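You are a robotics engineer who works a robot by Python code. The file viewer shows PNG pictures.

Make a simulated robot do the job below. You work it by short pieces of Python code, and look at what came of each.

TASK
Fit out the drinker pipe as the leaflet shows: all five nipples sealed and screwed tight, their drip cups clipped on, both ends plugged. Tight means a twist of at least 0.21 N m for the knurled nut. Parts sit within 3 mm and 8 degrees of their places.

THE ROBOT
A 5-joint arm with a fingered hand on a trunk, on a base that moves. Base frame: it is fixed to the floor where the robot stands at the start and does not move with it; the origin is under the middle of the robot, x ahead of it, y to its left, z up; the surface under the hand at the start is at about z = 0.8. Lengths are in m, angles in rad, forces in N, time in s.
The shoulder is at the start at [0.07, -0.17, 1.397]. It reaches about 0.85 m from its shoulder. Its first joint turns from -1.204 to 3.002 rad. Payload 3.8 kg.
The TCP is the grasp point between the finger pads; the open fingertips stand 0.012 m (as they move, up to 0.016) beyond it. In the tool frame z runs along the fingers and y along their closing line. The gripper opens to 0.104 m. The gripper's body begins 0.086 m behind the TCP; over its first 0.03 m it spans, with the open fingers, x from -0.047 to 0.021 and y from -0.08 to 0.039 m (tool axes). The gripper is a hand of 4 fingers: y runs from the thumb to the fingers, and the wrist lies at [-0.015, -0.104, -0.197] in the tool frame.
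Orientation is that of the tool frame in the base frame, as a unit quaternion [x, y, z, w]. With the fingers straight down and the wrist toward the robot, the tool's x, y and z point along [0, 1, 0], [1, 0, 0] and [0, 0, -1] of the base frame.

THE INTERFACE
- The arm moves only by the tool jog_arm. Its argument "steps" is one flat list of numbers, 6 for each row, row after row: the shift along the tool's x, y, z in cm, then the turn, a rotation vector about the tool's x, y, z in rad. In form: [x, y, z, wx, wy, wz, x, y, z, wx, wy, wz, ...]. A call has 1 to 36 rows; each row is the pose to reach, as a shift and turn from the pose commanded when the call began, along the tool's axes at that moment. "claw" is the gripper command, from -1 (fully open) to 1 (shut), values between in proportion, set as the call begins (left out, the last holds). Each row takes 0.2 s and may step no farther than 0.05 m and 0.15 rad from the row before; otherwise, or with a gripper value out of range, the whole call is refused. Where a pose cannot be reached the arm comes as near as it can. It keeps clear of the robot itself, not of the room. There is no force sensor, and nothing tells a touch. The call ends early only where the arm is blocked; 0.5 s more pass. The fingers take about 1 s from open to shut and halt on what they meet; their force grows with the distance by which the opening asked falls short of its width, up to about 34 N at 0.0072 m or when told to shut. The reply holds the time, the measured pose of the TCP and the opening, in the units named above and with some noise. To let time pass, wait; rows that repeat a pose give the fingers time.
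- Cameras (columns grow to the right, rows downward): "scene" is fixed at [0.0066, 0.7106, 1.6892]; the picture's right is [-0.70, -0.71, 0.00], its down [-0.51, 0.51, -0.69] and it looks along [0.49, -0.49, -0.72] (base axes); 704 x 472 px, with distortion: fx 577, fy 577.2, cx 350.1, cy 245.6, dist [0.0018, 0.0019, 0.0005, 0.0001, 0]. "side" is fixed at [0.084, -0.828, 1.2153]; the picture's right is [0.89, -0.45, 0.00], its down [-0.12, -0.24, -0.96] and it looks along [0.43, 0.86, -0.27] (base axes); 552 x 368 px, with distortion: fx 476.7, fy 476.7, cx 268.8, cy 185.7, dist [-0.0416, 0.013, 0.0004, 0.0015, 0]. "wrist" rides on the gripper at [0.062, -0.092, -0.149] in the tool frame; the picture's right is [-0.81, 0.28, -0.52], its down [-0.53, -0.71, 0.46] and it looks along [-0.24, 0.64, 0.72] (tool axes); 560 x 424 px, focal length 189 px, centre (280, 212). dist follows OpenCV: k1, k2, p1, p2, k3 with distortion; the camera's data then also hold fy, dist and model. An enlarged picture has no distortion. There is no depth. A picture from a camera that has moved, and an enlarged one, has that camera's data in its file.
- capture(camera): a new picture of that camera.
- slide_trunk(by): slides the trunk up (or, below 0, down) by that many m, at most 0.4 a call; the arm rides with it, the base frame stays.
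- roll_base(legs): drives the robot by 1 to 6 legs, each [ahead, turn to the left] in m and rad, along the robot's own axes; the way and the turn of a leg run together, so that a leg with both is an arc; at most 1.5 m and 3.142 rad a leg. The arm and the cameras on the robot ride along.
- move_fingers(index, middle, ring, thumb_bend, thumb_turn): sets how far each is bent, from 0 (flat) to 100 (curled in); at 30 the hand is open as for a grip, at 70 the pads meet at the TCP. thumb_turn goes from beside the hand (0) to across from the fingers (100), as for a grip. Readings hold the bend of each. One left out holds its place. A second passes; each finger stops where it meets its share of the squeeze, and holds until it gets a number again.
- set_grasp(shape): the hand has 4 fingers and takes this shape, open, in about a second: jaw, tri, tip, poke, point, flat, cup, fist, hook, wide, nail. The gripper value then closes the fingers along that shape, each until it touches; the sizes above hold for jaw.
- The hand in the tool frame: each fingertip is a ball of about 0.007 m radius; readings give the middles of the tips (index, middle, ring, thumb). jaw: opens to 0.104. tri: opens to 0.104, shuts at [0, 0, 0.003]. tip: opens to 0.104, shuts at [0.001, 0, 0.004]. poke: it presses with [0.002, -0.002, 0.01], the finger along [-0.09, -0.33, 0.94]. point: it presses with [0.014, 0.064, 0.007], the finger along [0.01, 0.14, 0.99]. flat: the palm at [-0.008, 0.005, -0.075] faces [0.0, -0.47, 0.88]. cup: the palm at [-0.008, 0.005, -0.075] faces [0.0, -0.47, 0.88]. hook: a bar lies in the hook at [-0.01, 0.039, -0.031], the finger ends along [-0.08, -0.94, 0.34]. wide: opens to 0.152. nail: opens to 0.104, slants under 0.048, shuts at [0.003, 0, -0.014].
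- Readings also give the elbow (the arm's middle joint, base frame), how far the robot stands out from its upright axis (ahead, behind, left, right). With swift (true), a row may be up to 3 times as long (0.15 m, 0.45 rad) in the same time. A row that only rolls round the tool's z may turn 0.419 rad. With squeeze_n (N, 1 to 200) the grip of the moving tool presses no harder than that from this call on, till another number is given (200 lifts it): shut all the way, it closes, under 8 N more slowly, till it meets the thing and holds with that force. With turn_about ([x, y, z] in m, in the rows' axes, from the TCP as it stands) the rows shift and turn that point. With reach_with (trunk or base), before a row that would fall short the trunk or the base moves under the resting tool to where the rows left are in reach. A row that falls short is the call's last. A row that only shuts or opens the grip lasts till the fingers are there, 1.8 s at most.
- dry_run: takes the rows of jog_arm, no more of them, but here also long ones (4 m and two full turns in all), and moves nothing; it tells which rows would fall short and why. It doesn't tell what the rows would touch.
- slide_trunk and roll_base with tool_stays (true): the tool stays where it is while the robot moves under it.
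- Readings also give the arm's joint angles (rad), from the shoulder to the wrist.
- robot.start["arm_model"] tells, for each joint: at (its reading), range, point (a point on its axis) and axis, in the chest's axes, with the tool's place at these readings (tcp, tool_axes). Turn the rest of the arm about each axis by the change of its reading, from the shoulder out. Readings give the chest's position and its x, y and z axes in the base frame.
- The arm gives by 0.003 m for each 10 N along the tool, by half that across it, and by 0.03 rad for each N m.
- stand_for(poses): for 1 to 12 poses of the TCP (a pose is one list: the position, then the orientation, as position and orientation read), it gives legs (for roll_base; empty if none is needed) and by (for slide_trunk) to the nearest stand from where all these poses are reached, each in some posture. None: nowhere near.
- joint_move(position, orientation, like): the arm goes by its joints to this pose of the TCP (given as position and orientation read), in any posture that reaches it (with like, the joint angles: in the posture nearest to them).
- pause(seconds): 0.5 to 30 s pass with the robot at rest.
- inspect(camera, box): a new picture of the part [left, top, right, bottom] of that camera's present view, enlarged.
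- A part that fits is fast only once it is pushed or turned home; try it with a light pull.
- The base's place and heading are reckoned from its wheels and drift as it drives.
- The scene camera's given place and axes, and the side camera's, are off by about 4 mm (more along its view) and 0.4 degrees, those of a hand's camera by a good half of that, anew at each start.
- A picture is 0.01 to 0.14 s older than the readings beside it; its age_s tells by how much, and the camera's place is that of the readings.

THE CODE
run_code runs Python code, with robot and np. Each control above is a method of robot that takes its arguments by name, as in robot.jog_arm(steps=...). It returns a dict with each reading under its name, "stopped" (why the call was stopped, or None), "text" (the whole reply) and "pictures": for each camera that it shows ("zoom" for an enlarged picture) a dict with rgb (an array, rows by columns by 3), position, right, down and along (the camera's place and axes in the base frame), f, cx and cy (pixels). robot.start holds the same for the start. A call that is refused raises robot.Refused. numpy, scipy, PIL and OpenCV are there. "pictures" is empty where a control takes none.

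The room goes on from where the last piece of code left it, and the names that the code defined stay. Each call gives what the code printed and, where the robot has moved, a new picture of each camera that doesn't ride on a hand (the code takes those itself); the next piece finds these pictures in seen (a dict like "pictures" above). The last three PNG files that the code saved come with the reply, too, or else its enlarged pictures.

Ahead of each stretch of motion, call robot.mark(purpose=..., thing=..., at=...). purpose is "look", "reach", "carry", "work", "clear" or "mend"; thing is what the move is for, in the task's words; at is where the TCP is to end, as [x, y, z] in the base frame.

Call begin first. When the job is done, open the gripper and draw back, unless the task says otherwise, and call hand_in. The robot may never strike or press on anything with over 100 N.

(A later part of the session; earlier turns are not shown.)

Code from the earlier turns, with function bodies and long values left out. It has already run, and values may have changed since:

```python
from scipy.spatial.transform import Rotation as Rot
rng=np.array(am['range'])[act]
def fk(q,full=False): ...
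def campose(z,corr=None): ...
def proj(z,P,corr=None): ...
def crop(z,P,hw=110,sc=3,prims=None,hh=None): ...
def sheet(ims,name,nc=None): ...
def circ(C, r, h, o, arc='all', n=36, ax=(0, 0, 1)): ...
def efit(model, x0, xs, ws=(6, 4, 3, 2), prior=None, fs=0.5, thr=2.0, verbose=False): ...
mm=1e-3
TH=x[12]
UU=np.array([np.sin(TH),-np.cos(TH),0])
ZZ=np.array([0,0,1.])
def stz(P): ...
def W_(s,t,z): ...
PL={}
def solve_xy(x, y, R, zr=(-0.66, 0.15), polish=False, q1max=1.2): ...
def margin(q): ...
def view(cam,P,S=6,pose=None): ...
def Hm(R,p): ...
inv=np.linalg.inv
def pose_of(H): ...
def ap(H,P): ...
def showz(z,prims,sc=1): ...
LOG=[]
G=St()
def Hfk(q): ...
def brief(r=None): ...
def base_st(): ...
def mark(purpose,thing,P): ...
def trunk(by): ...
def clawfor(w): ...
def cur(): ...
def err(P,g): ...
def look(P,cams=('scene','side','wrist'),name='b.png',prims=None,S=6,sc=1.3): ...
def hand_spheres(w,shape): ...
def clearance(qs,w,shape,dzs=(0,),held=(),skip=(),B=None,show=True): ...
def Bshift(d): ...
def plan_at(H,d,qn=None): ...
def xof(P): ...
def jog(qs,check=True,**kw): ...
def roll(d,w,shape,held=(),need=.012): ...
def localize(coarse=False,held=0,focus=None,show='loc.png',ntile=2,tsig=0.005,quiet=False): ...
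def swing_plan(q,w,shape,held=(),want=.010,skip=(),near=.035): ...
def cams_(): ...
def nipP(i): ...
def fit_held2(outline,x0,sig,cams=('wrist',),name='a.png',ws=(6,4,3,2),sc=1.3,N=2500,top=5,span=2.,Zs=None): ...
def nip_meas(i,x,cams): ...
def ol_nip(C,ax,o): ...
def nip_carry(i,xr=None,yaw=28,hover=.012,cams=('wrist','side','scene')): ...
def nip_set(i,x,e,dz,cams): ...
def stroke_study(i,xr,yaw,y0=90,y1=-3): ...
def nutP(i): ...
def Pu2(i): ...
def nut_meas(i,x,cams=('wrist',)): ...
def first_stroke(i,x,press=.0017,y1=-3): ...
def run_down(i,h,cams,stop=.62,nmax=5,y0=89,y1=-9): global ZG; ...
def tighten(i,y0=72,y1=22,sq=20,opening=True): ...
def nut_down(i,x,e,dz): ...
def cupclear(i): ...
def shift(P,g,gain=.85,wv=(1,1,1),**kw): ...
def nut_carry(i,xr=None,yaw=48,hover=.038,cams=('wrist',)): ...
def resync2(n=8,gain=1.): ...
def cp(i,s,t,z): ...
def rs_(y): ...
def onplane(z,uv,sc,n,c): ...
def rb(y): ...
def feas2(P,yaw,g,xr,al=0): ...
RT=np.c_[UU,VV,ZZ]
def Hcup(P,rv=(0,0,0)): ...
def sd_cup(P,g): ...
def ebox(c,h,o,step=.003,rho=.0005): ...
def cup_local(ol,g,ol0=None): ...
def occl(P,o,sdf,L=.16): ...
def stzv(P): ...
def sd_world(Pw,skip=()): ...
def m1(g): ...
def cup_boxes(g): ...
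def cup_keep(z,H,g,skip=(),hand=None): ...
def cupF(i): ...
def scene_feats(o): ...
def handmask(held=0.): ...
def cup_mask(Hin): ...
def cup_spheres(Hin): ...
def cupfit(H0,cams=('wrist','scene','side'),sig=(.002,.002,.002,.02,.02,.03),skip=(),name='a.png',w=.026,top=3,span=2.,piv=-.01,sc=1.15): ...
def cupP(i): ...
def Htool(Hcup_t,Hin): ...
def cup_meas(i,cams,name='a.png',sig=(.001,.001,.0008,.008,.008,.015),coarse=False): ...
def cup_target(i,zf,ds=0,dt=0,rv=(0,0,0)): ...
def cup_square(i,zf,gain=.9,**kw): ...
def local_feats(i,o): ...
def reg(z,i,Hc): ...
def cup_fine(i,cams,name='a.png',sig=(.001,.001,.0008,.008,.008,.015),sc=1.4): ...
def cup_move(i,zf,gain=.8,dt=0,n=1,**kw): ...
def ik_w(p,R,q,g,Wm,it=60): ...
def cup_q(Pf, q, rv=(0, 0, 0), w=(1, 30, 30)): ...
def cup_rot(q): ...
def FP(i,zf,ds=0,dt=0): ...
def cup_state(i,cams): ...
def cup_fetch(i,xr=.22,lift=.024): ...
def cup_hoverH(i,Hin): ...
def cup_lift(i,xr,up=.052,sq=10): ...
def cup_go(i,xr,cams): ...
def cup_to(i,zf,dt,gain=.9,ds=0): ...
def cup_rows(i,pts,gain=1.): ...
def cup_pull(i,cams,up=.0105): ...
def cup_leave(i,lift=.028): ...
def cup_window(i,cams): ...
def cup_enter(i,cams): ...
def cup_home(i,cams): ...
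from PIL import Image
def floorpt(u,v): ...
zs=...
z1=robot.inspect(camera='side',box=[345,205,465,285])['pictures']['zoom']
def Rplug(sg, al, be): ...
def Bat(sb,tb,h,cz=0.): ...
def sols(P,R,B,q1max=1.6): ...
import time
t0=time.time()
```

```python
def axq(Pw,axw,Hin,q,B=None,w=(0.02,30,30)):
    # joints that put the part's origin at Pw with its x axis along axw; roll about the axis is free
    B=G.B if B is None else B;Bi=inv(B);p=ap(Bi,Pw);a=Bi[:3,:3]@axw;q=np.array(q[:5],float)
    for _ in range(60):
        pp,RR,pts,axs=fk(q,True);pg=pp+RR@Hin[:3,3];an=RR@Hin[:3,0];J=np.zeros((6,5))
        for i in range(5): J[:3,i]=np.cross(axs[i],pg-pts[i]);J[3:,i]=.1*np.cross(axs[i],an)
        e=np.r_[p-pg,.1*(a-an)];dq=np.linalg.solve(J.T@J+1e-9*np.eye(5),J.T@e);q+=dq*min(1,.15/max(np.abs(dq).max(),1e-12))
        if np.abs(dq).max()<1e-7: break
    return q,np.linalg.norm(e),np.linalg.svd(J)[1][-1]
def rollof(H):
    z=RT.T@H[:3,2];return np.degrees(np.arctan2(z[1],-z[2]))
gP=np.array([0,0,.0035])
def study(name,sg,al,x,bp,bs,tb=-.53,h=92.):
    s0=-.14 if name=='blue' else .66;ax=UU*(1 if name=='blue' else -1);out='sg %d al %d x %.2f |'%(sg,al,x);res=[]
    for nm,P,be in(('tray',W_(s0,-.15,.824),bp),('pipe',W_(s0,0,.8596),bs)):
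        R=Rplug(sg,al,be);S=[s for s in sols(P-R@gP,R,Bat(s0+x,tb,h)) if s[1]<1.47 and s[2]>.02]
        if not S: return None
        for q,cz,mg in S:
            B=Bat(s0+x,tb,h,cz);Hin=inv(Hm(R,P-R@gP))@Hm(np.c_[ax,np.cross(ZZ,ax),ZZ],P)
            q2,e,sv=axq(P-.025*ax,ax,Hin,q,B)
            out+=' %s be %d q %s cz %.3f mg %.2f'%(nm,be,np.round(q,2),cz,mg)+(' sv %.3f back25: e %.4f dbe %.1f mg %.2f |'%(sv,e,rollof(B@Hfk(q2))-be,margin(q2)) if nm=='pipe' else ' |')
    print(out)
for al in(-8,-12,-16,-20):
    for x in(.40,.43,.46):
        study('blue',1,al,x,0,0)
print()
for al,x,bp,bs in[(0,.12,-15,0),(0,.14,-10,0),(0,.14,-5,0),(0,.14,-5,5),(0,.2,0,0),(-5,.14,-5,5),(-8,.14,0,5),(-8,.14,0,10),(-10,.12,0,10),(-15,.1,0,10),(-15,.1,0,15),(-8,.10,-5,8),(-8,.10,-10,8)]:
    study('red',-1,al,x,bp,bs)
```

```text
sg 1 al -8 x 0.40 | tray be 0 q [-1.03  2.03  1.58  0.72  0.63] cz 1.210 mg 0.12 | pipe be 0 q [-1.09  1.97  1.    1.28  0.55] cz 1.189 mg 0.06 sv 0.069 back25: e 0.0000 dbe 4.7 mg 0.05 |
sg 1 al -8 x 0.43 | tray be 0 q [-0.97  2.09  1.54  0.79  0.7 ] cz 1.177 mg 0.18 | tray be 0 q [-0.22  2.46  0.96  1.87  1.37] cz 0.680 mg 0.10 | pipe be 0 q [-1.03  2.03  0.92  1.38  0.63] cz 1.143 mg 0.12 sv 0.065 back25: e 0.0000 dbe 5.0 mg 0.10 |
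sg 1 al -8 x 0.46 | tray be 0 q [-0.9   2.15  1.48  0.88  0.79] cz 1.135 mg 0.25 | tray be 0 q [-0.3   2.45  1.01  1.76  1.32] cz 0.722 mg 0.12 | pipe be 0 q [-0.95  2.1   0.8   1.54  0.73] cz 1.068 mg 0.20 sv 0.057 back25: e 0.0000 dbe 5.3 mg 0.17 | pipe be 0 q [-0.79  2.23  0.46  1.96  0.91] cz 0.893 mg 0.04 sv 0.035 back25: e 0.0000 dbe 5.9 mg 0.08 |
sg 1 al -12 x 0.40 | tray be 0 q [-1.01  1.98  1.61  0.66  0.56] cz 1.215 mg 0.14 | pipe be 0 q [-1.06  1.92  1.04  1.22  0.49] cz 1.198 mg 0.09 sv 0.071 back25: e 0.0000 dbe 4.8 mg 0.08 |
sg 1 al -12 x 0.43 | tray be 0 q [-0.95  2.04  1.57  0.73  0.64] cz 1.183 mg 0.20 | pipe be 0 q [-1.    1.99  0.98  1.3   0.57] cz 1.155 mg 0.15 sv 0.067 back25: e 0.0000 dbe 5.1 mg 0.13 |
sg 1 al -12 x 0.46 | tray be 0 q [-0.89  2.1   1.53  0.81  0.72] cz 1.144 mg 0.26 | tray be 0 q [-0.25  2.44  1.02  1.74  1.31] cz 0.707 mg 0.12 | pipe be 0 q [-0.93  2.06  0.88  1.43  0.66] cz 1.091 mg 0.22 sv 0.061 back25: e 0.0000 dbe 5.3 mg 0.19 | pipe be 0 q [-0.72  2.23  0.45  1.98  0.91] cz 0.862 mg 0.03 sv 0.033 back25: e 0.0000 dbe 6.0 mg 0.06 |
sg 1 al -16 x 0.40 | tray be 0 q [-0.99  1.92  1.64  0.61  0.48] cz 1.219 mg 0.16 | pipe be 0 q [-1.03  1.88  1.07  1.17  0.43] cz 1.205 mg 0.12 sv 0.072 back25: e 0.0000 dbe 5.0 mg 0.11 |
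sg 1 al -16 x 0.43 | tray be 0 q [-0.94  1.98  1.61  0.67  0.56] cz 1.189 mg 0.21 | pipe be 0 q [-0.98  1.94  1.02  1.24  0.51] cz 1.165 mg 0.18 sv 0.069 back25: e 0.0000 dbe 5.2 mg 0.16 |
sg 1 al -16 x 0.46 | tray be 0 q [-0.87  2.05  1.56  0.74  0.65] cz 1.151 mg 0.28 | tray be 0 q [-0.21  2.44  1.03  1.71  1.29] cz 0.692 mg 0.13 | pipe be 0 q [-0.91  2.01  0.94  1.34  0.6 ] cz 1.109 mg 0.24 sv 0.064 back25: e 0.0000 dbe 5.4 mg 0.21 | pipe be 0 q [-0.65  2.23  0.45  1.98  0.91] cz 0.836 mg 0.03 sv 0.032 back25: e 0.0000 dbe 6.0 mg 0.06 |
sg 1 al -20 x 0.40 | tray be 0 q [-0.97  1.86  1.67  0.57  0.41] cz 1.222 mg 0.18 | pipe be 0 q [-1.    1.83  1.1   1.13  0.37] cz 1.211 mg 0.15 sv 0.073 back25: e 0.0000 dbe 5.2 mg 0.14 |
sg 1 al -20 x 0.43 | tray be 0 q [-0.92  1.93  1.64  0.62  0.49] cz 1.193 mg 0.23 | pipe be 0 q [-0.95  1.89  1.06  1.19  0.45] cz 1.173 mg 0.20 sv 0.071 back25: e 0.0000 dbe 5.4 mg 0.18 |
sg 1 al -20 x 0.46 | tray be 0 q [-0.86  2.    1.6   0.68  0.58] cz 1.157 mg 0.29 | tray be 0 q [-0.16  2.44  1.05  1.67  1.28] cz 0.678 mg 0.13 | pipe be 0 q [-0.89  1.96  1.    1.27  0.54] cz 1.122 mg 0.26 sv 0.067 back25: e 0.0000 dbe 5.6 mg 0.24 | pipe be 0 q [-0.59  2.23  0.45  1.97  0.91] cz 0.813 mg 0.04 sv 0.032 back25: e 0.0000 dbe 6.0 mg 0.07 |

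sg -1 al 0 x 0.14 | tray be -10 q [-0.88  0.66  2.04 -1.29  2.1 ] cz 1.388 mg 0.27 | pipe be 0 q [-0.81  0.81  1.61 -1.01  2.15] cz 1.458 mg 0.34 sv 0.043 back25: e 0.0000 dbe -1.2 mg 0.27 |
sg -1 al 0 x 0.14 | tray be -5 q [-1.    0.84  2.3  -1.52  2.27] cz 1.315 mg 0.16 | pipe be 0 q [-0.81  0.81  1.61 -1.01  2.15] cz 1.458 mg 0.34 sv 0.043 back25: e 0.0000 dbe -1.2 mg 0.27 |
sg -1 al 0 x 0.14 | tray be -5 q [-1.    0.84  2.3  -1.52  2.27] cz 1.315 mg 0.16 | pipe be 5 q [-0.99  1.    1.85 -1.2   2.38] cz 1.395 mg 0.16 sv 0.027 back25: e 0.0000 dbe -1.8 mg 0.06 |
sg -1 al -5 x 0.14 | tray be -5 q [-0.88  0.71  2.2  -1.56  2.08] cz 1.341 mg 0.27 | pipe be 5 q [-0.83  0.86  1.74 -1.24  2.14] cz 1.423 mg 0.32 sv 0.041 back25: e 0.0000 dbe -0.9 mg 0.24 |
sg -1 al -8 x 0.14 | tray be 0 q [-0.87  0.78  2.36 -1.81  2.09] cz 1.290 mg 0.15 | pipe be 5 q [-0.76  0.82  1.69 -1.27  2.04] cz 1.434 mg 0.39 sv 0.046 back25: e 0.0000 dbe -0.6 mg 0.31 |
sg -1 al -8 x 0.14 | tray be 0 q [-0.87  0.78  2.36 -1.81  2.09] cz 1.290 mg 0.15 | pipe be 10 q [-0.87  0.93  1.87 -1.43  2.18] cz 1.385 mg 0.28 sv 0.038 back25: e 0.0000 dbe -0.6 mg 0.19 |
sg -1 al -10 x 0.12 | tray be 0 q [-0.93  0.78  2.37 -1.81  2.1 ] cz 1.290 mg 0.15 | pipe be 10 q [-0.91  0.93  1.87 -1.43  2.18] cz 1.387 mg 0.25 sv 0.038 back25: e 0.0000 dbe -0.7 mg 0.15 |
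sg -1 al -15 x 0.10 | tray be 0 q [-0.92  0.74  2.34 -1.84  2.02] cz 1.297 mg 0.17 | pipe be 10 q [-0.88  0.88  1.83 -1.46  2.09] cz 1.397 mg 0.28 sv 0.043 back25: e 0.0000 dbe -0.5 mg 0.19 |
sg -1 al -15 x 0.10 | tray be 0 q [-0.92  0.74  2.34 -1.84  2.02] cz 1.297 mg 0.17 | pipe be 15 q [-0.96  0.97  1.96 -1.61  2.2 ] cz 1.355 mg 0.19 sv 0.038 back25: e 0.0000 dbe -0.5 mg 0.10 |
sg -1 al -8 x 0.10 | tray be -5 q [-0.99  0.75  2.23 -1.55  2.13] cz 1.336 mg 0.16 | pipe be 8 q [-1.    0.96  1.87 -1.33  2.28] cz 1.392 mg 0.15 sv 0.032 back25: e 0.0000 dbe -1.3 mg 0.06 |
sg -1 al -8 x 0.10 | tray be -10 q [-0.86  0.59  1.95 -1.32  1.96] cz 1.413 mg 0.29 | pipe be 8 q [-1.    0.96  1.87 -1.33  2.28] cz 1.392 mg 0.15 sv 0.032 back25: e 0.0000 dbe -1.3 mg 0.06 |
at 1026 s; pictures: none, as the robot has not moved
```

```python
PG={'blue':np.array([15,27.3,7.05,13.8,1.2,.7, 5.6,8.0,9.7])*mm,'red':np.array([15,27.1,7.05,13.6,1.2,.7,0,0,0])*mm}
def plug_prof(g):
    R,L,r,l,f,fp,b0,b1,bl=g;pi=np.pi
    lines=[((-L+f+.001,R),(-f-.001,R),12),((.002,r),(l-fp-.0008,r),7)];rims=[(-f,R-f,f,0,pi/2,44),(-L+f,R-f,f,pi/2,pi,44),(l-fp,r-fp,fp,0,pi/2,28)]
    if bl>0:
        for k in range(3):
            a=-L-k*bl;lines.append(((a-bl+.0012,b0+(b1-b0)*.0012/bl),(a-.0012,b1-(b1-b0)*.0012/bl),5))
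        rims.append((-L-3*bl+.0005,b0-.0004,.0005,pi/2+.25,pi,22))
    return lines,rims
def sd_plug(P,g):
    R,L,r,l,f,fp,b0,b1,bl=g;a=P[:,0];rr=np.hypot(P[:,1],P[:,2])
    def rb(a0,a1,R,f):
        d=np.c_[np.abs(a-(a0+a1)/2)-(a1-a0)/2+f,rr-R+f];return np.linalg.norm(np.maximum(d,0),axis=1)+np.minimum(d.max(1),0)-f
    d=np.minimum(rb(-L,0,R,f),rb(-.005,l,r,fp))
    if bl>0:
        u=np.clip(-L-a,0,3*bl-1e-6)%bl;d=np.minimum(d,np.maximum(rr-(b1-(b1-b0)*u/bl),np.abs(a+L+1.5*bl)-1.5*bl))
    return d
def plug_local(ol,g):
    lines,rims=plug_prof(g);rho=np.hypot(ol[1],ol[2]);p0=np.arctan2(ol[2],ol[1]);P=[];T=[];K=[]
    for (a0,r0),(a1,r1),n in lines:
        d=np.array([a1-a0,r1-r0]);d/=np.linalg.norm(d);na,nr=-d[1],d[0];a=np.linspace(a0,a1,n);r=np.linspace(r0,r1,n);c=(r-na*(ol[0]-a)/nr)/rho
        for sg in(1,-1):
            ph=p0+sg*np.arccos(np.clip(c,-1,1));P.append(np.c_[a,r*np.cos(ph),r*np.sin(ph)]);T.append(np.c_[d[0]+0*a,d[1]*np.cos(ph),d[1]*np.sin(ph)]);K.append(np.abs(c)<1)
    for a,r,f,t0_,t1_,n in rims:
        ph=p0+(np.arange(n)+.5)*2*np.pi/n;er=np.c_[0*ph,np.cos(ph),np.sin(ph)];Pc=er*r+[a,0,0];t=np.c_[0*ph,-np.sin(ph),np.cos(ph)];nn=np.cross(ol-Pc,t);nn/=np.linalg.norm(nn,axis=1)[:,None]
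        nn*=np.sign((nn*er).sum(1))[:,None];th=np.arctan2((nn*er).sum(1),nn[:,0]);P.append(Pc+f*nn);T.append(t);K.append((th>t0_)&(th<t1_))
    return np.vstack(P),np.vstack(T),np.concatenate(K)
def hand_occ(Pw,o,Hs,m=.001):
    C=ap(cur(),Hs[:,:3]);uu=o-Pw;L=np.linalg.norm(uu,axis=1)[:,None];uu=uu/L;tt=np.clip(np.einsum('pk,psk->ps',uu,C[None]-Pw[:,None]),0,L-.05)
    return (np.linalg.norm(Pw[:,None]+uu[:,None]*tt[...,None]-C[None],axis=2)-Hs[None,:,3]).min(1)<m
def inpic(z,P,b=6):
    u=proj(z,P);hh,ww=z['rgb'].shape[:2];return (u[:,0]>b)&(u[:,0]<ww-b)&(u[:,1]>b)&(u[:,1]<hh-b)
def plug_keep(z,H,g,w,m=.001):
    o=campose(z)[1];ol=ap(inv(H),o);P,T,k=plug_local(ol,g);Pw=ap(H,P)
    k=k&inpic(z,Pw)&~occl(P,ol,lambda X:sd_plug(X,g),L=.07)&~occl(Pw,o,lambda X:sd_world(X)-.0006,L=.4)&~hand_occ(Pw,o,hand_spheres(w,'tri'),m)
    d=P-ol;d/=np.linalg.norm(d,axis=1)[:,None];ds=np.arange(.003,.06,.001)
    own=sd_plug((P[:,None]+d[:,None]*ds[None,:,None]).reshape(-1,3),g).reshape(len(P),-1).min(1)<.0001
    own&=sd_plug((P[:,None]+d[:,None]*ds[None,:,None]).reshape(-1,3),g).reshape(len(P),-1).min(1)<-.0002
    return k&~own
def Hplug(C,ax):
    ax=np.array(ax)/np.linalg.norm(ax);y=np.cross(ZZ,ax);y/=np.linalg.norm(y);return Hm(np.c_[ax,y,np.cross(ax,y)],C)
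AXP={'blue':UU,'red':-UU}
HT={n:Hplug(PL[n][:3],AXP[n]) for n in PL}
def pmove(H0,y): return H0@Hm(Rot.from_rotvec([0,y[3],y[4]]).as_matrix(),y[:3])
def plug_geom(name,cams,free,w=.04):
    H0=HT[name];g0=PG[name].copy();Zs=[view(c,ap(H0,[-.015,0,0]),6,pose_of(cur()@G.X)) for c in cams];Ks=[plug_keep(z,H0,g0,w) for z in Zs]
    def un(y):
        g=g0.copy();g[free]+=y[5:];return pmove(H0,y),g
    def m1(y):
        H,g=un(y);out=[]
        for z,k in zip(Zs,Ks):
            P,T,_=plug_local(ap(inv(H),campose(z)[1]),g);out.append((z,ap(H,P[k]),T[k]@H[:3,:3].T))
        return out,None
    sig=np.r_[.002,.001,.0002,.002,.02,[.001]*len(free)]
    y,inf=efit(m1,np.zeros(len(sig)),sig,ws=(8,6,4,3,2,2),prior=lambda y:y/sig);H,g=un(y)
    print(name,np.round(stz(H[:3,3])/mm,2),'ax',np.round(RT.T@H[:3,0],4),'g',np.round(g/mm,2),inf['n'],inf['tot'],inf['inl'])
    return H,g,[crop(z,ap(H,[-.015,0,0]),150,2.6,[P]) for z,P,T in m1(y)[0]]
Hb,gb,i1=plug_geom('blue',('scene',),[0,1,2,3,6,7,8])
Hr_,gr,i2=plug_geom('red',('scene','side'),[0,1,2,3])
sheet(i1+i2,'a.png',2)
```

```text
blue [-125.8  -150.09  823.92] ax [ 1.      0.0046 -0.0002] g [15.04 27.9   6.79 13.33  1.2   0.7   6.1   7.44  9.16] 118 118 0.8983050847457628
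red [ 645.19 -150.03  823.71] ax [-1.      0.0091  0.0022] g [14.9  28.18  6.7  12.8   1.2   0.7   0.    0.    0.  ] 154 156 0.8831168831168831
at 1026 s; pictures: a.png
```

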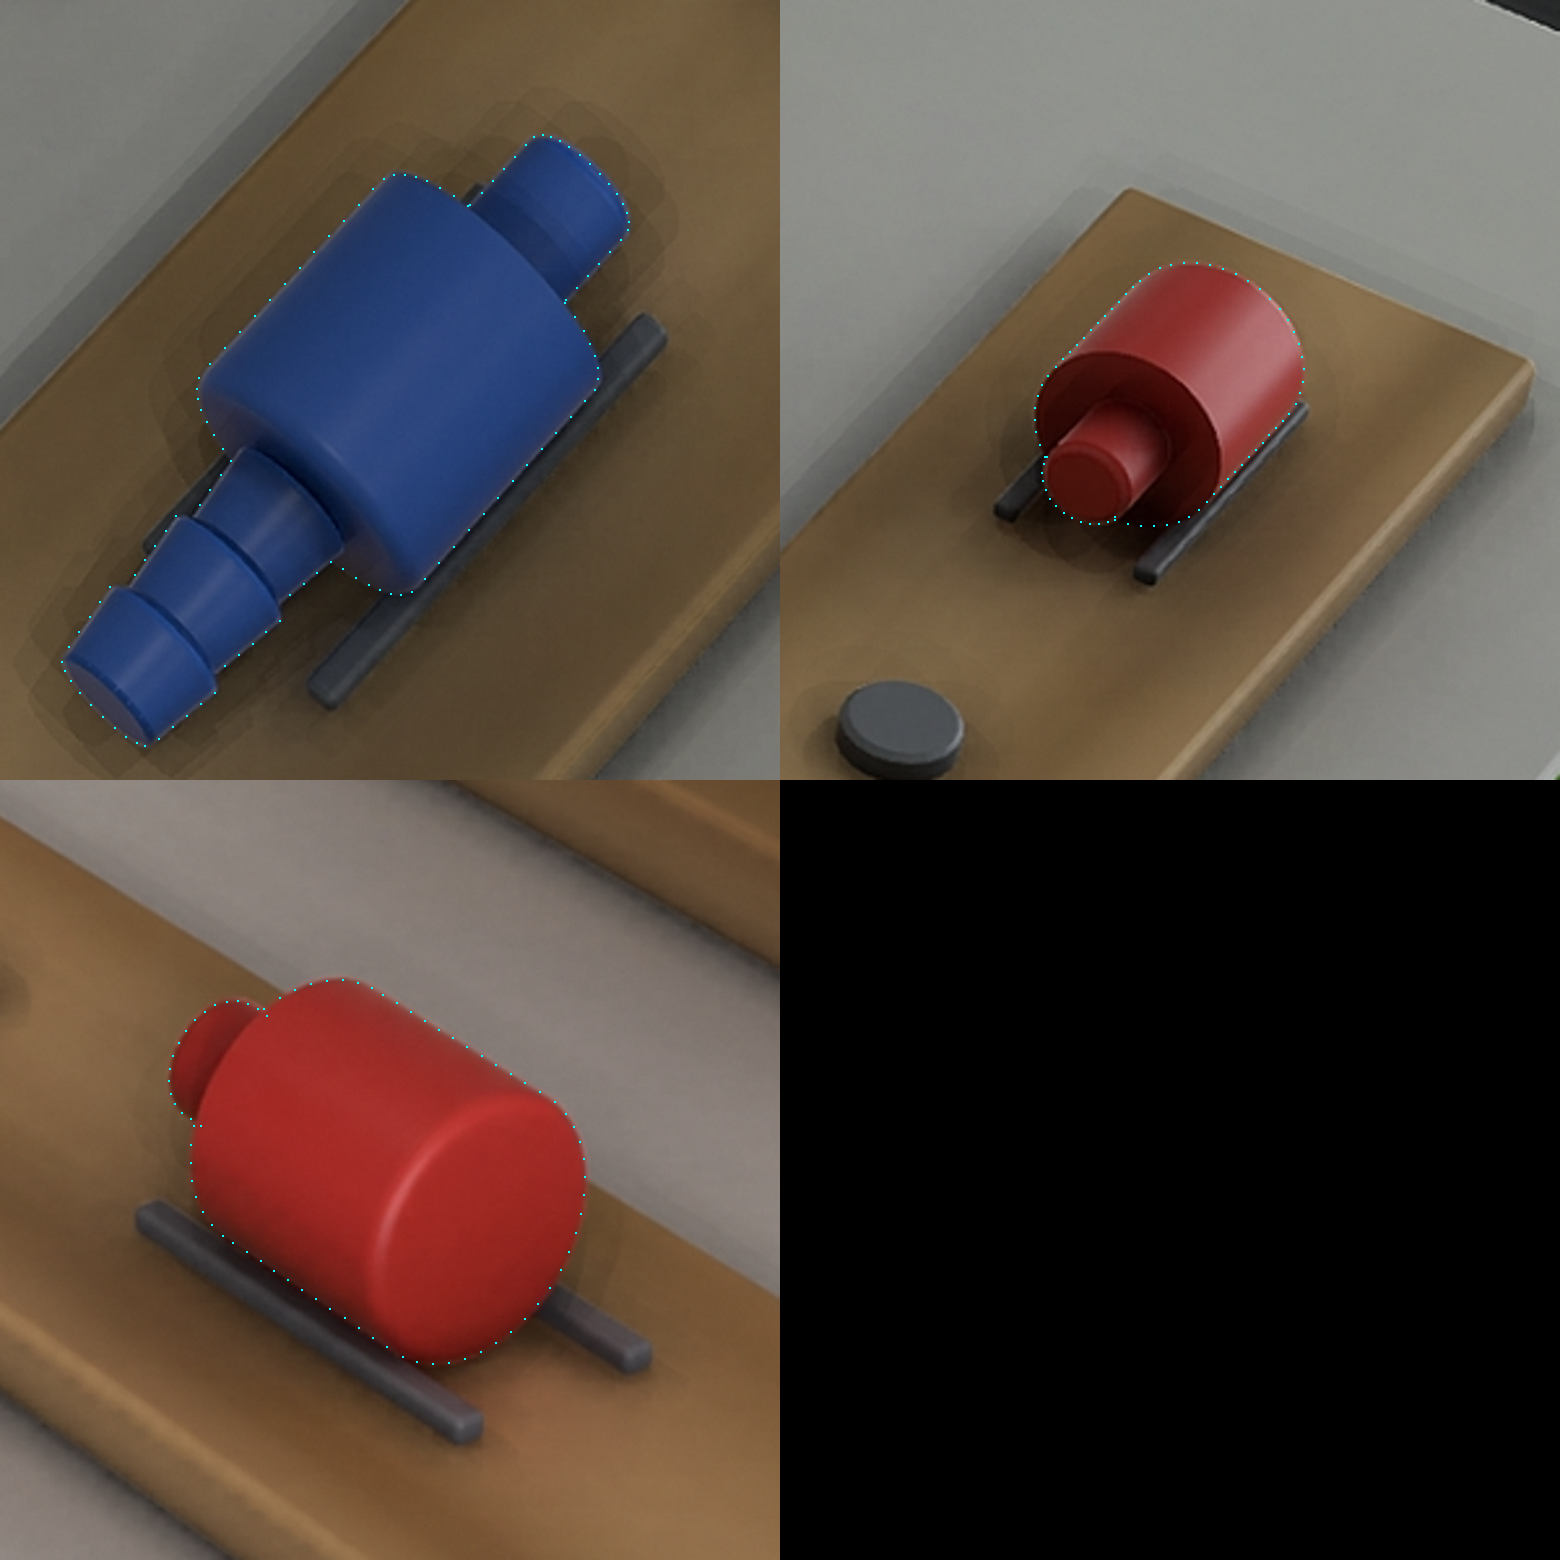

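```python
def plug_prof(g):
    R,L,r,l,f,fp,b0,b1,bl=g;pi=np.pi;f0=.0002
    lines=[((-L+f+.001,R),(-.001,R),12),((.002,r),(l-fp-.0008,r),7)];rims=[(-f0,R-f0,f0,0,pi/2,44),(-L+f,R-f,f,pi/2,pi,44),(l-fp,r-fp,fp,0,pi/2,28)]
    if bl>0:
        for k in range(3):
            a=-L-k*bl;lines.append(((a-bl+.0012,b0+(b1-b0)*.0012/bl),(a-.0012,b1-(b1-b0)*.0012/bl),5))
        rims.append((-L-3*bl+.0005,b0-.0004,.0005,pi/2+.25,pi,22))
    return lines,rims
def sd_plug(P,g):
    R,L,r,l,f,fp,b0,b1,bl=g;a=P[:,0];rr=np.hypot(P[:,1],P[:,2])
    def rb(a0,a1,R,f):
        d=np.c_[np.abs(a-(a0+a1)/2)-(a1-a0)/2+f,rr-R+f];return np.linalg.norm(np.maximum(d,0),axis=1)+np.minimum(d.max(1),0)-f
    d=np.minimum(np.maximum(rb(-L,.005,R,f),a),rb(-.005,l,r,fp))
    if bl>0:
        u=np.clip(-L-a,0,3*bl-1e-6)%bl;d=np.minimum(d,np.maximum(rr-(b1-(b1-b0)*u/bl),np.abs(a+L+1.5*bl)-1.5*bl))
    return d
PG={'blue':np.array([15,28,6.8,14,1.8,.9, 6.1,7.45,9.15])*mm,'red':np.array([15,28,6.8,14,1.8,.9,0,0,0])*mm}
Hb,gb,i1=plug_geom('blue',('scene',),[0,1,2,3,6,7,8])
Hr_,gr,i2=plug_geom('red',('scene','side'),[0,1,2,3,4])
GB=.0148
def plug_Hgrip(Hp,sg,al,be):
    R=Rplug(sg,al,be);return Hm(R,ap(Hp,[-GB,0,0])-R@gP)
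HT['blue']=Hplug(W_(-.1261,-.150,.8239),UU);HT['red']=Hplug(W_(.646,-.150,.8239),-UU)
HS={'blue':Hplug(W_(-.125,.0002,.8596),UU),'red':Hplug(W_(.645,.0001,.8596),-UU)}
ALB=-12
Hg=plug_Hgrip(HT['blue'],1,ALB,0);Hin0=inv(Hg)@HT['blue']
for xr in(.41,.42,.43,.44):
    d=xof(ap(HS['blue'],[-GB,0,0]))-xr;q,dz=plan_at(Hg,d);q2,dz2=plan_at(HS['blue']@inv(Hin0),d,q)
    B1=Hm(np.eye(3),[0,0,dz])@Bshift(d);B2=Hm(np.eye(3),[0,0,dz2])@Bshift(d)
    print(xr,round(d,3),np.round(q,2),round(G.cz+dz,3),round(margin(q),2),np.round(q2,2),round(G.cz+dz2,3),round(margin(q2),2))
    clearance([q],.046,'tri',B=B1,skip=('plugTblue',));clearance([q2],.028,'tri',B=B2)
```

```text
blue [-126.13 -150.1   823.92] ax [ 1.      0.0046 -0.0003] g [15.03 27.78  6.78 13.73  1.8   0.9   6.08  7.43  9.1 ] 118 118 0.8813559322033898
red [ 645.87 -150.06  823.74] ax [-1.      0.0093  0.0017] g [14.9  28.3   6.7  13.57  2.5   0.9   0.    0.    0.  ] 154 154 0.8961038961038961
0.41 0.093 [-0.96  2.03  1.55  0.74  0.64] 1.182 0.2 [-1.    1.98  0.94  1.33  0.57] 1.149 0.15
clearance [('tray0', 5.0, 0), ('cupF0', 9.6, 0), ('table', 15.0, 0)]
clearance [('skL0', 1.1, 0), ('pipe', 25.1, 0), ('brL0', 33.3, 0)]
0.42 0.083 [-0.94  2.05  1.53  0.76  0.66] 1.17 0.22 [-0.98  2.    0.92  1.36  0.6 ] 1.132 0.17
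clearance [('tray0', 5.0, 0), ('cupF0', 9.6, 0), ('table', 15.0, 0)]
clearance [('skL0', 1.1, 0), ('pipe', 25.1, 0), ('brL0', 33.3, 0)]
0.43 0.073 [-0.91  2.07  1.52  0.79  0.69] 1.157 0.24 [-0.96  2.02  0.89  1.4   0.63] 1.111 0.19
clearance [('tray0', 5.0, 0), ('cupF0', 9.6, 0), ('table', 15.0, 0)]
clearance [('skL0', 1.1, 0), ('pipe', 25.1, 0), ('brL0', 33.3, 0)]
0.44 0.063 [-0.89  2.09  1.5   0.82  0.72] 1.143 0.26 [-0.93  2.05  0.85  1.45  0.67] 1.087 0.22
clearance [('tray0', 5.0, 0), ('cupF0', 9.6, 0), ('table', 15.0, 0)]
clearance [('skL0', 1.1, 0), ('pipe', 25.1, 0), ('brL0', 33.3, 0)]
at 1026 s; pictures: 2609_zoom.png, 2610_zoom.png, 2611_zoom.png
```

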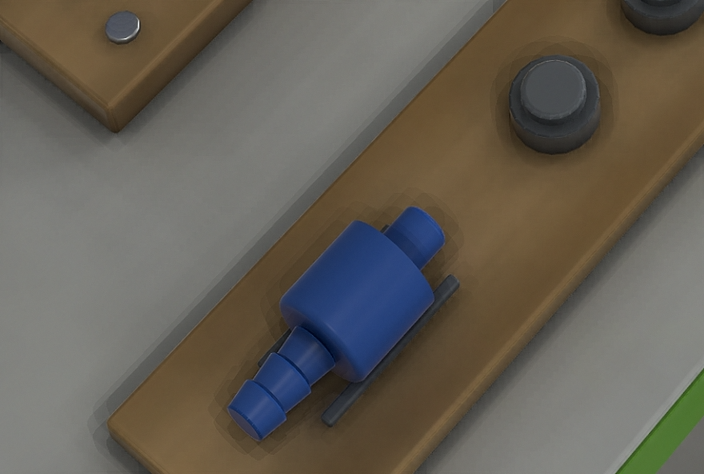

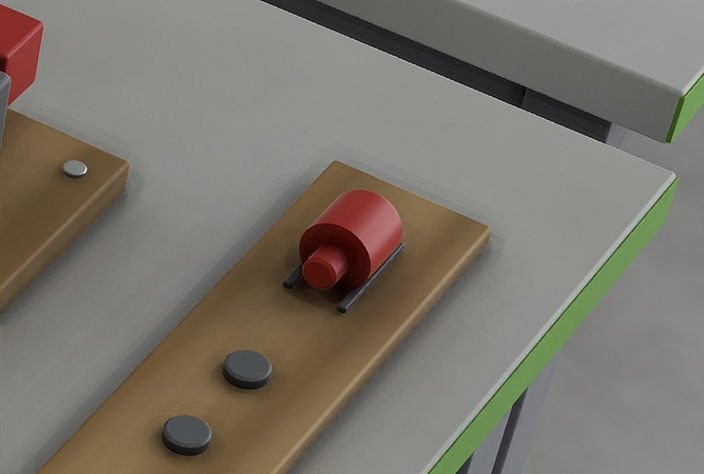

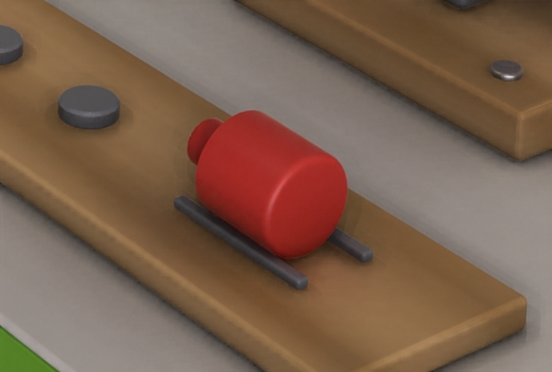

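```python
Cc=ap(cur(),[.062,-.092,-.149]);ims=[]
for c in('scene','side'):
    z=view(c,Cc,6);o=campose(z)[1];d=(o-Cc)/np.linalg.norm(o-Cc)
    ims.append(showz(z,[circ(Cc,.025,0,o,'all',40,d)[0],Cc[None]],1.3))
sheet(ims,'a.png',2)
for al,be,xr in[(-8,0,.42),(-8,3,.42),(-8,4,.415),(-6,3,.42),(-10,4,.41)]:
    Hg=plug_Hgrip(HT['blue'],1,al,be);Hin0=inv(Hg)@HT['blue']
    d=xof(ap(HS['blue'],[-GB,0,0]))-xr;q,dz=plan_at(Hg,d);q2,dz2=plan_at(plug_Hgrip(HS['blue'],1,al,0),d,q)
    B1=Hm(np.eye(3),[0,0,dz])@Bshift(d);B2=Hm(np.eye(3),[0,0,dz2])@Bshift(d)
    print(al,be,xr,round(d,3),np.round(q,2),round(G.cz+dz,3),round(margin(q),2),np.round(q2,2),round(G.cz+dz2,3),round(margin(q2),2))
    clearance([q],.044,'tri',B=B1,skip=('plugTblue',),dzs=np.linspace(0,.08,20));clearance([q2],.028,'tri',B=B2)
print(min(l[2] for l in LOG))
```

```text
-8 0 0.42 0.083 [-0.95  2.1   1.49  0.83  0.73] 1.163 0.2 [-1.01  2.04  0.86  1.44  0.66] 1.116 0.14
clearance [('tray0', 5.6, 0), ('table', 15.7, 0), ('cupF0', 16.2, 0)]
clearance [('skL0', 1.0, 0), ('pipe', 25.0, 0), ('brL0', 34.8, 0)]
-8 3 0.42 0.083 [-0.98  2.12  1.52  0.76  0.73] 1.177 0.17 [-1.01  2.04  0.86  1.44  0.66] 1.116 0.14
clearance [('tray0', 4.1, 0), ('table', 14.1, 0), ('cupF0', 21.7, 0)]
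clearance [('skL0', 1.0, 0), ('pipe', 25.0, 0), ('brL0', 34.8, 0)]
-8 4 0.415 0.088 [-1.    2.12  1.53  0.72  0.71] 1.187 0.15 [-1.02  2.03  0.87  1.42  0.65] 1.127 0.13
clearance [('tray0', 3.6, 0), ('table', 13.6, 0), ('cupF0', 23.7, 0)]
clearance [('skL0', 1.0, 0), ('pipe', 25.0, 0), ('brL0', 34.8, 0)]
-6 3 0.42 0.083 [-0.99  2.15  1.5   0.79  0.76] 1.174 0.16 [-1.02  2.07  0.82  1.49  0.69] 1.107 0.13
clearance [('tray0', 4.4, 0), ('table', 14.4, 0), ('cupF0', 25.4, 0)]
clearance [('skL0', 1.0, 0), ('pipe', 24.9, 0), ('board0', 35.2, 0)]
-10 4 0.41 0.093 [-1.    2.09  1.56  0.67  0.67] 1.195 0.15 [-1.02  2.    0.91  1.36  0.6 ] 1.143 0.14
clearance [('tray0', 3.3, 0), ('table', 13.3, 0), ('cupF0', 20.4, 0)]
clearance [('skL0', 1.1, 0), ('pipe', 25.0, 0), ('brL0', 34.1, 0)]
1.124538039810186
at 1026 s; pictures: a.png
```

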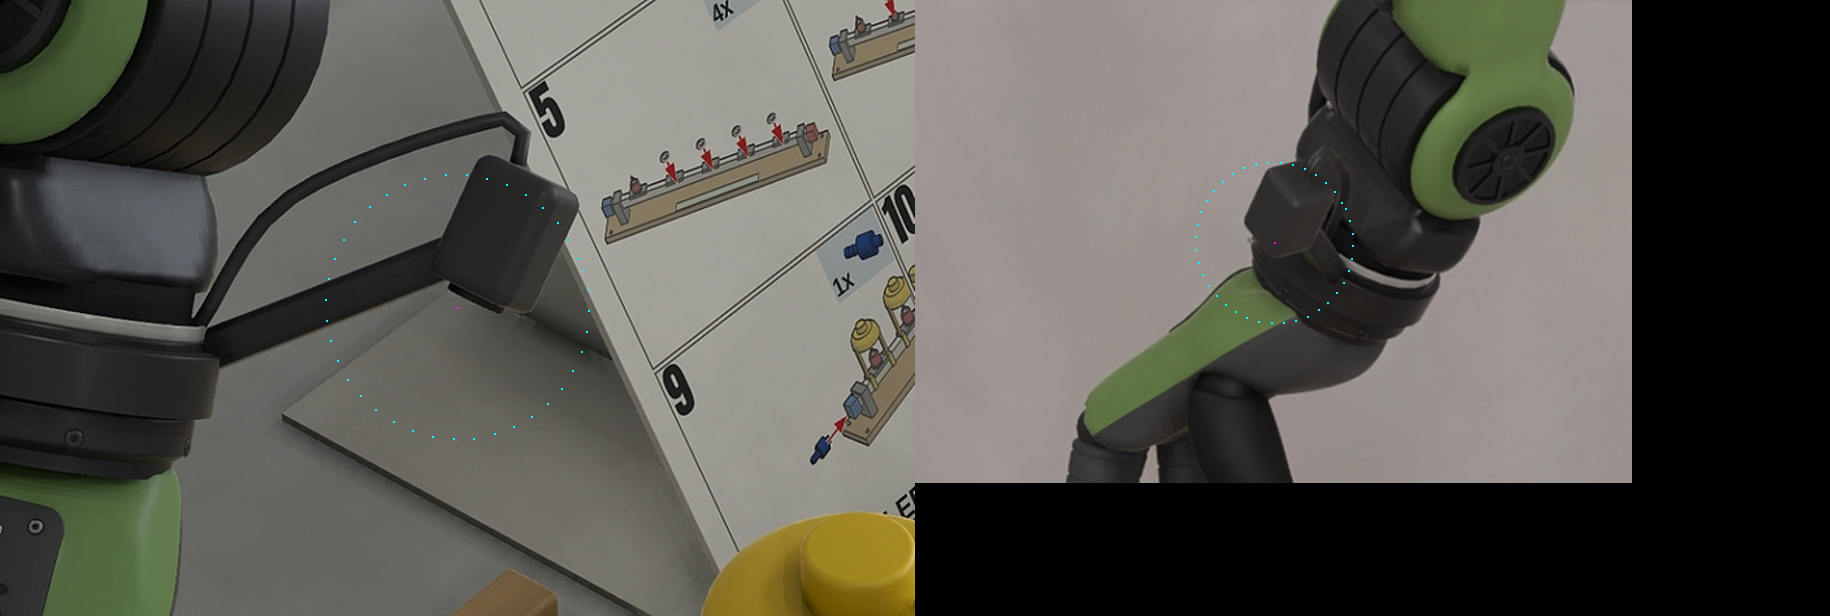

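```python
_hs0=hand_spheres
def hand_spheres(w,shape):
    c=np.array([.062,-.092,-.149]);a=np.array([-.24,.64,.72])
    return np.vstack([_hs0(w,shape),np.r_[c-.018*a,.02],np.r_[c-.038*a,.01]])
PLN={'blue':(1,-8,3),'red':None}
Hg=plug_Hgrip(HT['blue'],*PLN['blue']);d=xof(ap(HS['blue'],[-GB,0,0]))-.42;q,dz=plan_at(Hg,d);print(d,dz,q)
clearance([q],.044,'tri',B=Hm(np.eye(3),[0,0,dz])@Bshift(d),skip=('plugTblue',),dzs=np.linspace(0,.12,30))
qs,sl=swing_plan(q,.044,'tri',want=.015);assert sl>-.002
mark('reach','blue plug',Hg[:3,3])
jog(qs,claw=clawfor(.044));roll(d,.044,'tri')
c=clearance([G.q],.044,'tri',dzs=np.linspace(0,dz+.075,14));assert c>.025
trunk(dz+.075)
Pg=ap(HT['blue'],[-GB,0,0]);localize(coarse=True,focus=Pg,ntile=3,show='loc.png');err(Pg,gP);brief()
```

```text
0.0833970429871031 -0.25242934264609224 [-0.9845  2.1226  1.5166  0.7568  0.7279]
clearance [('tray0', 4.1, 0), ('table', 14.1, 0), ('cupF0', 17.2, 0)]
swing (0, 0, 1) rows 16 slack 1.0 clear 14.7 cupF0 start 14.9 max tilt 8.5
base s,t,h [ 0.3082 -0.5313 92.8602] [0.0528, 0.0252, 1.763]
clearance [('plugTblue', 50.8, 0), ('cupF0', 63.4, 0), ('tray0', 79.1, 0)]
loc: tcp stz [-0.1405 -0.1512  0.9027] vs pred mm [-2.22 -0.98  0.38] dyaw -6.2 tilt [4.1 1.7] n 389 inl 0.84 med 0.36
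target - grip: tool x,y mm [ 0.08 -1.05] dz mm -75.4
t 1033.8 dq [ 0.003  0.001  0.008 -0.012  0.003] dpose(tool) mm [-2.7  1.   0.9] mrad [ 1.3 -2.9  3.6] chest [0.0506, 0.0258, 1.2548] cz 1.2518 w 0.0418 bend [53.0, 53.0, 95.0, 54.0, 100.0]
at 1034 s; pictures: scene, side, loc.png
```

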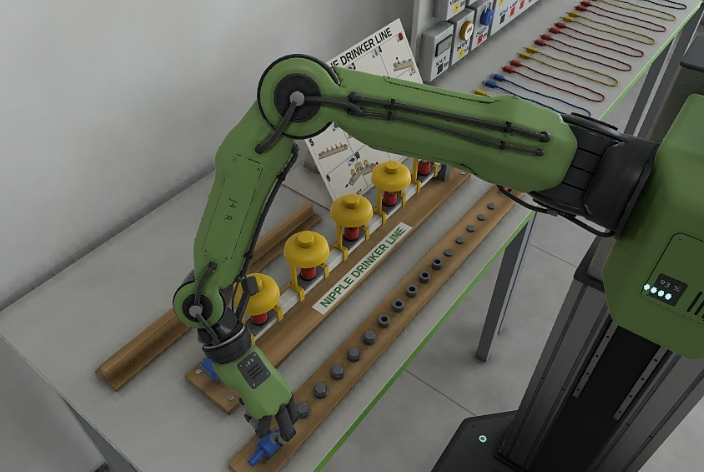

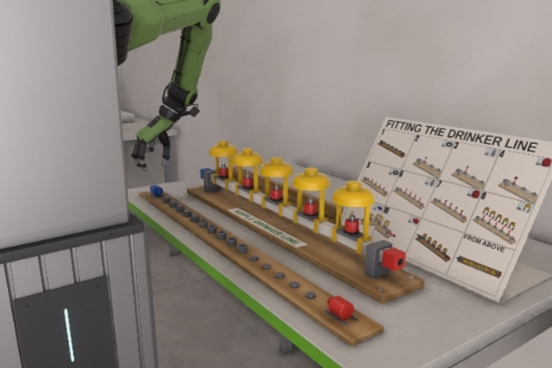

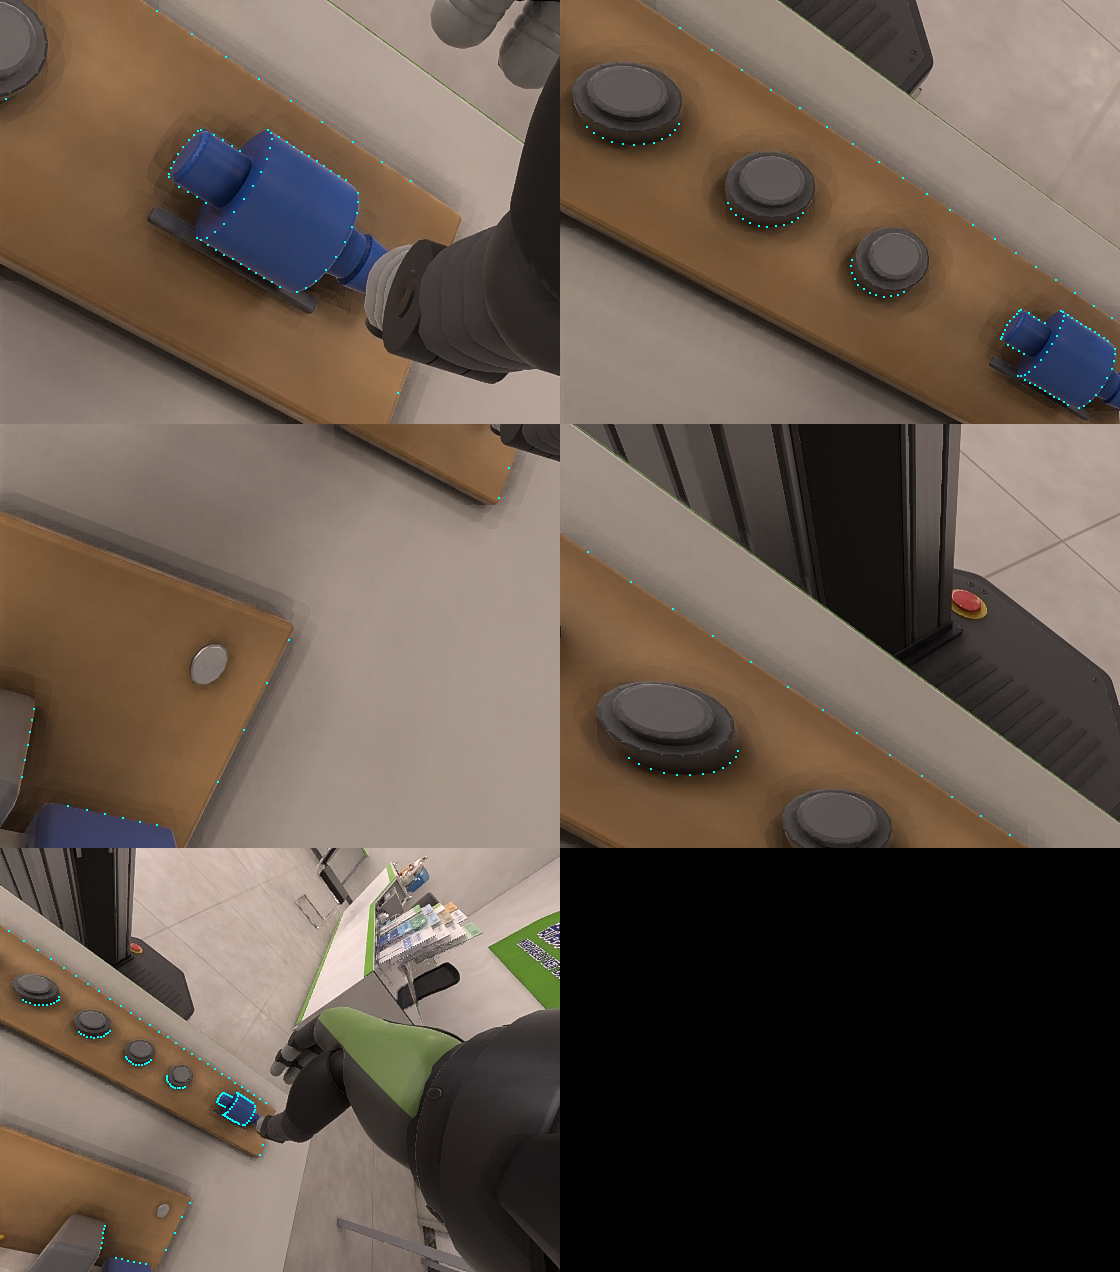

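```python
print('plug axis in tool',np.round(cur()[:3,:3].T@UU,4))
e,dz=err(Pg,gP);c=clearance([G.q],.042,'tri',dzs=np.linspace(0,dz-.001,20),skip=('plugTblue',));assert c>.002
trunk(dz-.0014);localize(focus=Pg,ntile=3,show=None);err(Pg,gP);brief()
print('plug axis in tool',np.round(cur()[:3,:3].T@UU,4))
look(Pg,('wrist','scene','side'),'a.png')
```

```text
plug axis in tool [ 0.9902 -0.0058 -0.1398]
target - grip: tool x,y mm [ 0.08 -1.05] dz mm -75.4
clearance [('tray0', 3.2, 0), ('table', 13.2, 0), ('cupF0', 17.5, 0)]
loc: tcp stz [-0.1407 -0.151   0.8252] vs pred mm [-0.21  0.28 -0.78] dyaw 0.2 tilt [6.1 2.6] n 258 inl 0.89 med 0.33
target - grip: tool x,y mm [ 0.29 -0.78] dz mm 2.2
t 1035.2 dq [ 0.003  0.001  0.005 -0.008  0.003] dpose(tool) mm [-0.9  0.6  0.6] mrad [ 1.4 -3.   3.6] chest [0.0516, 0.0264, 1.1772] cz 1.1751 w 0.0418 bend [53.0, 53.0, 95.0, 54.0, 100.0]
plug axis in tool [ 0.9902 -0.0055 -0.1392]
at 1035 s; pictures: scene, side, a.png
```

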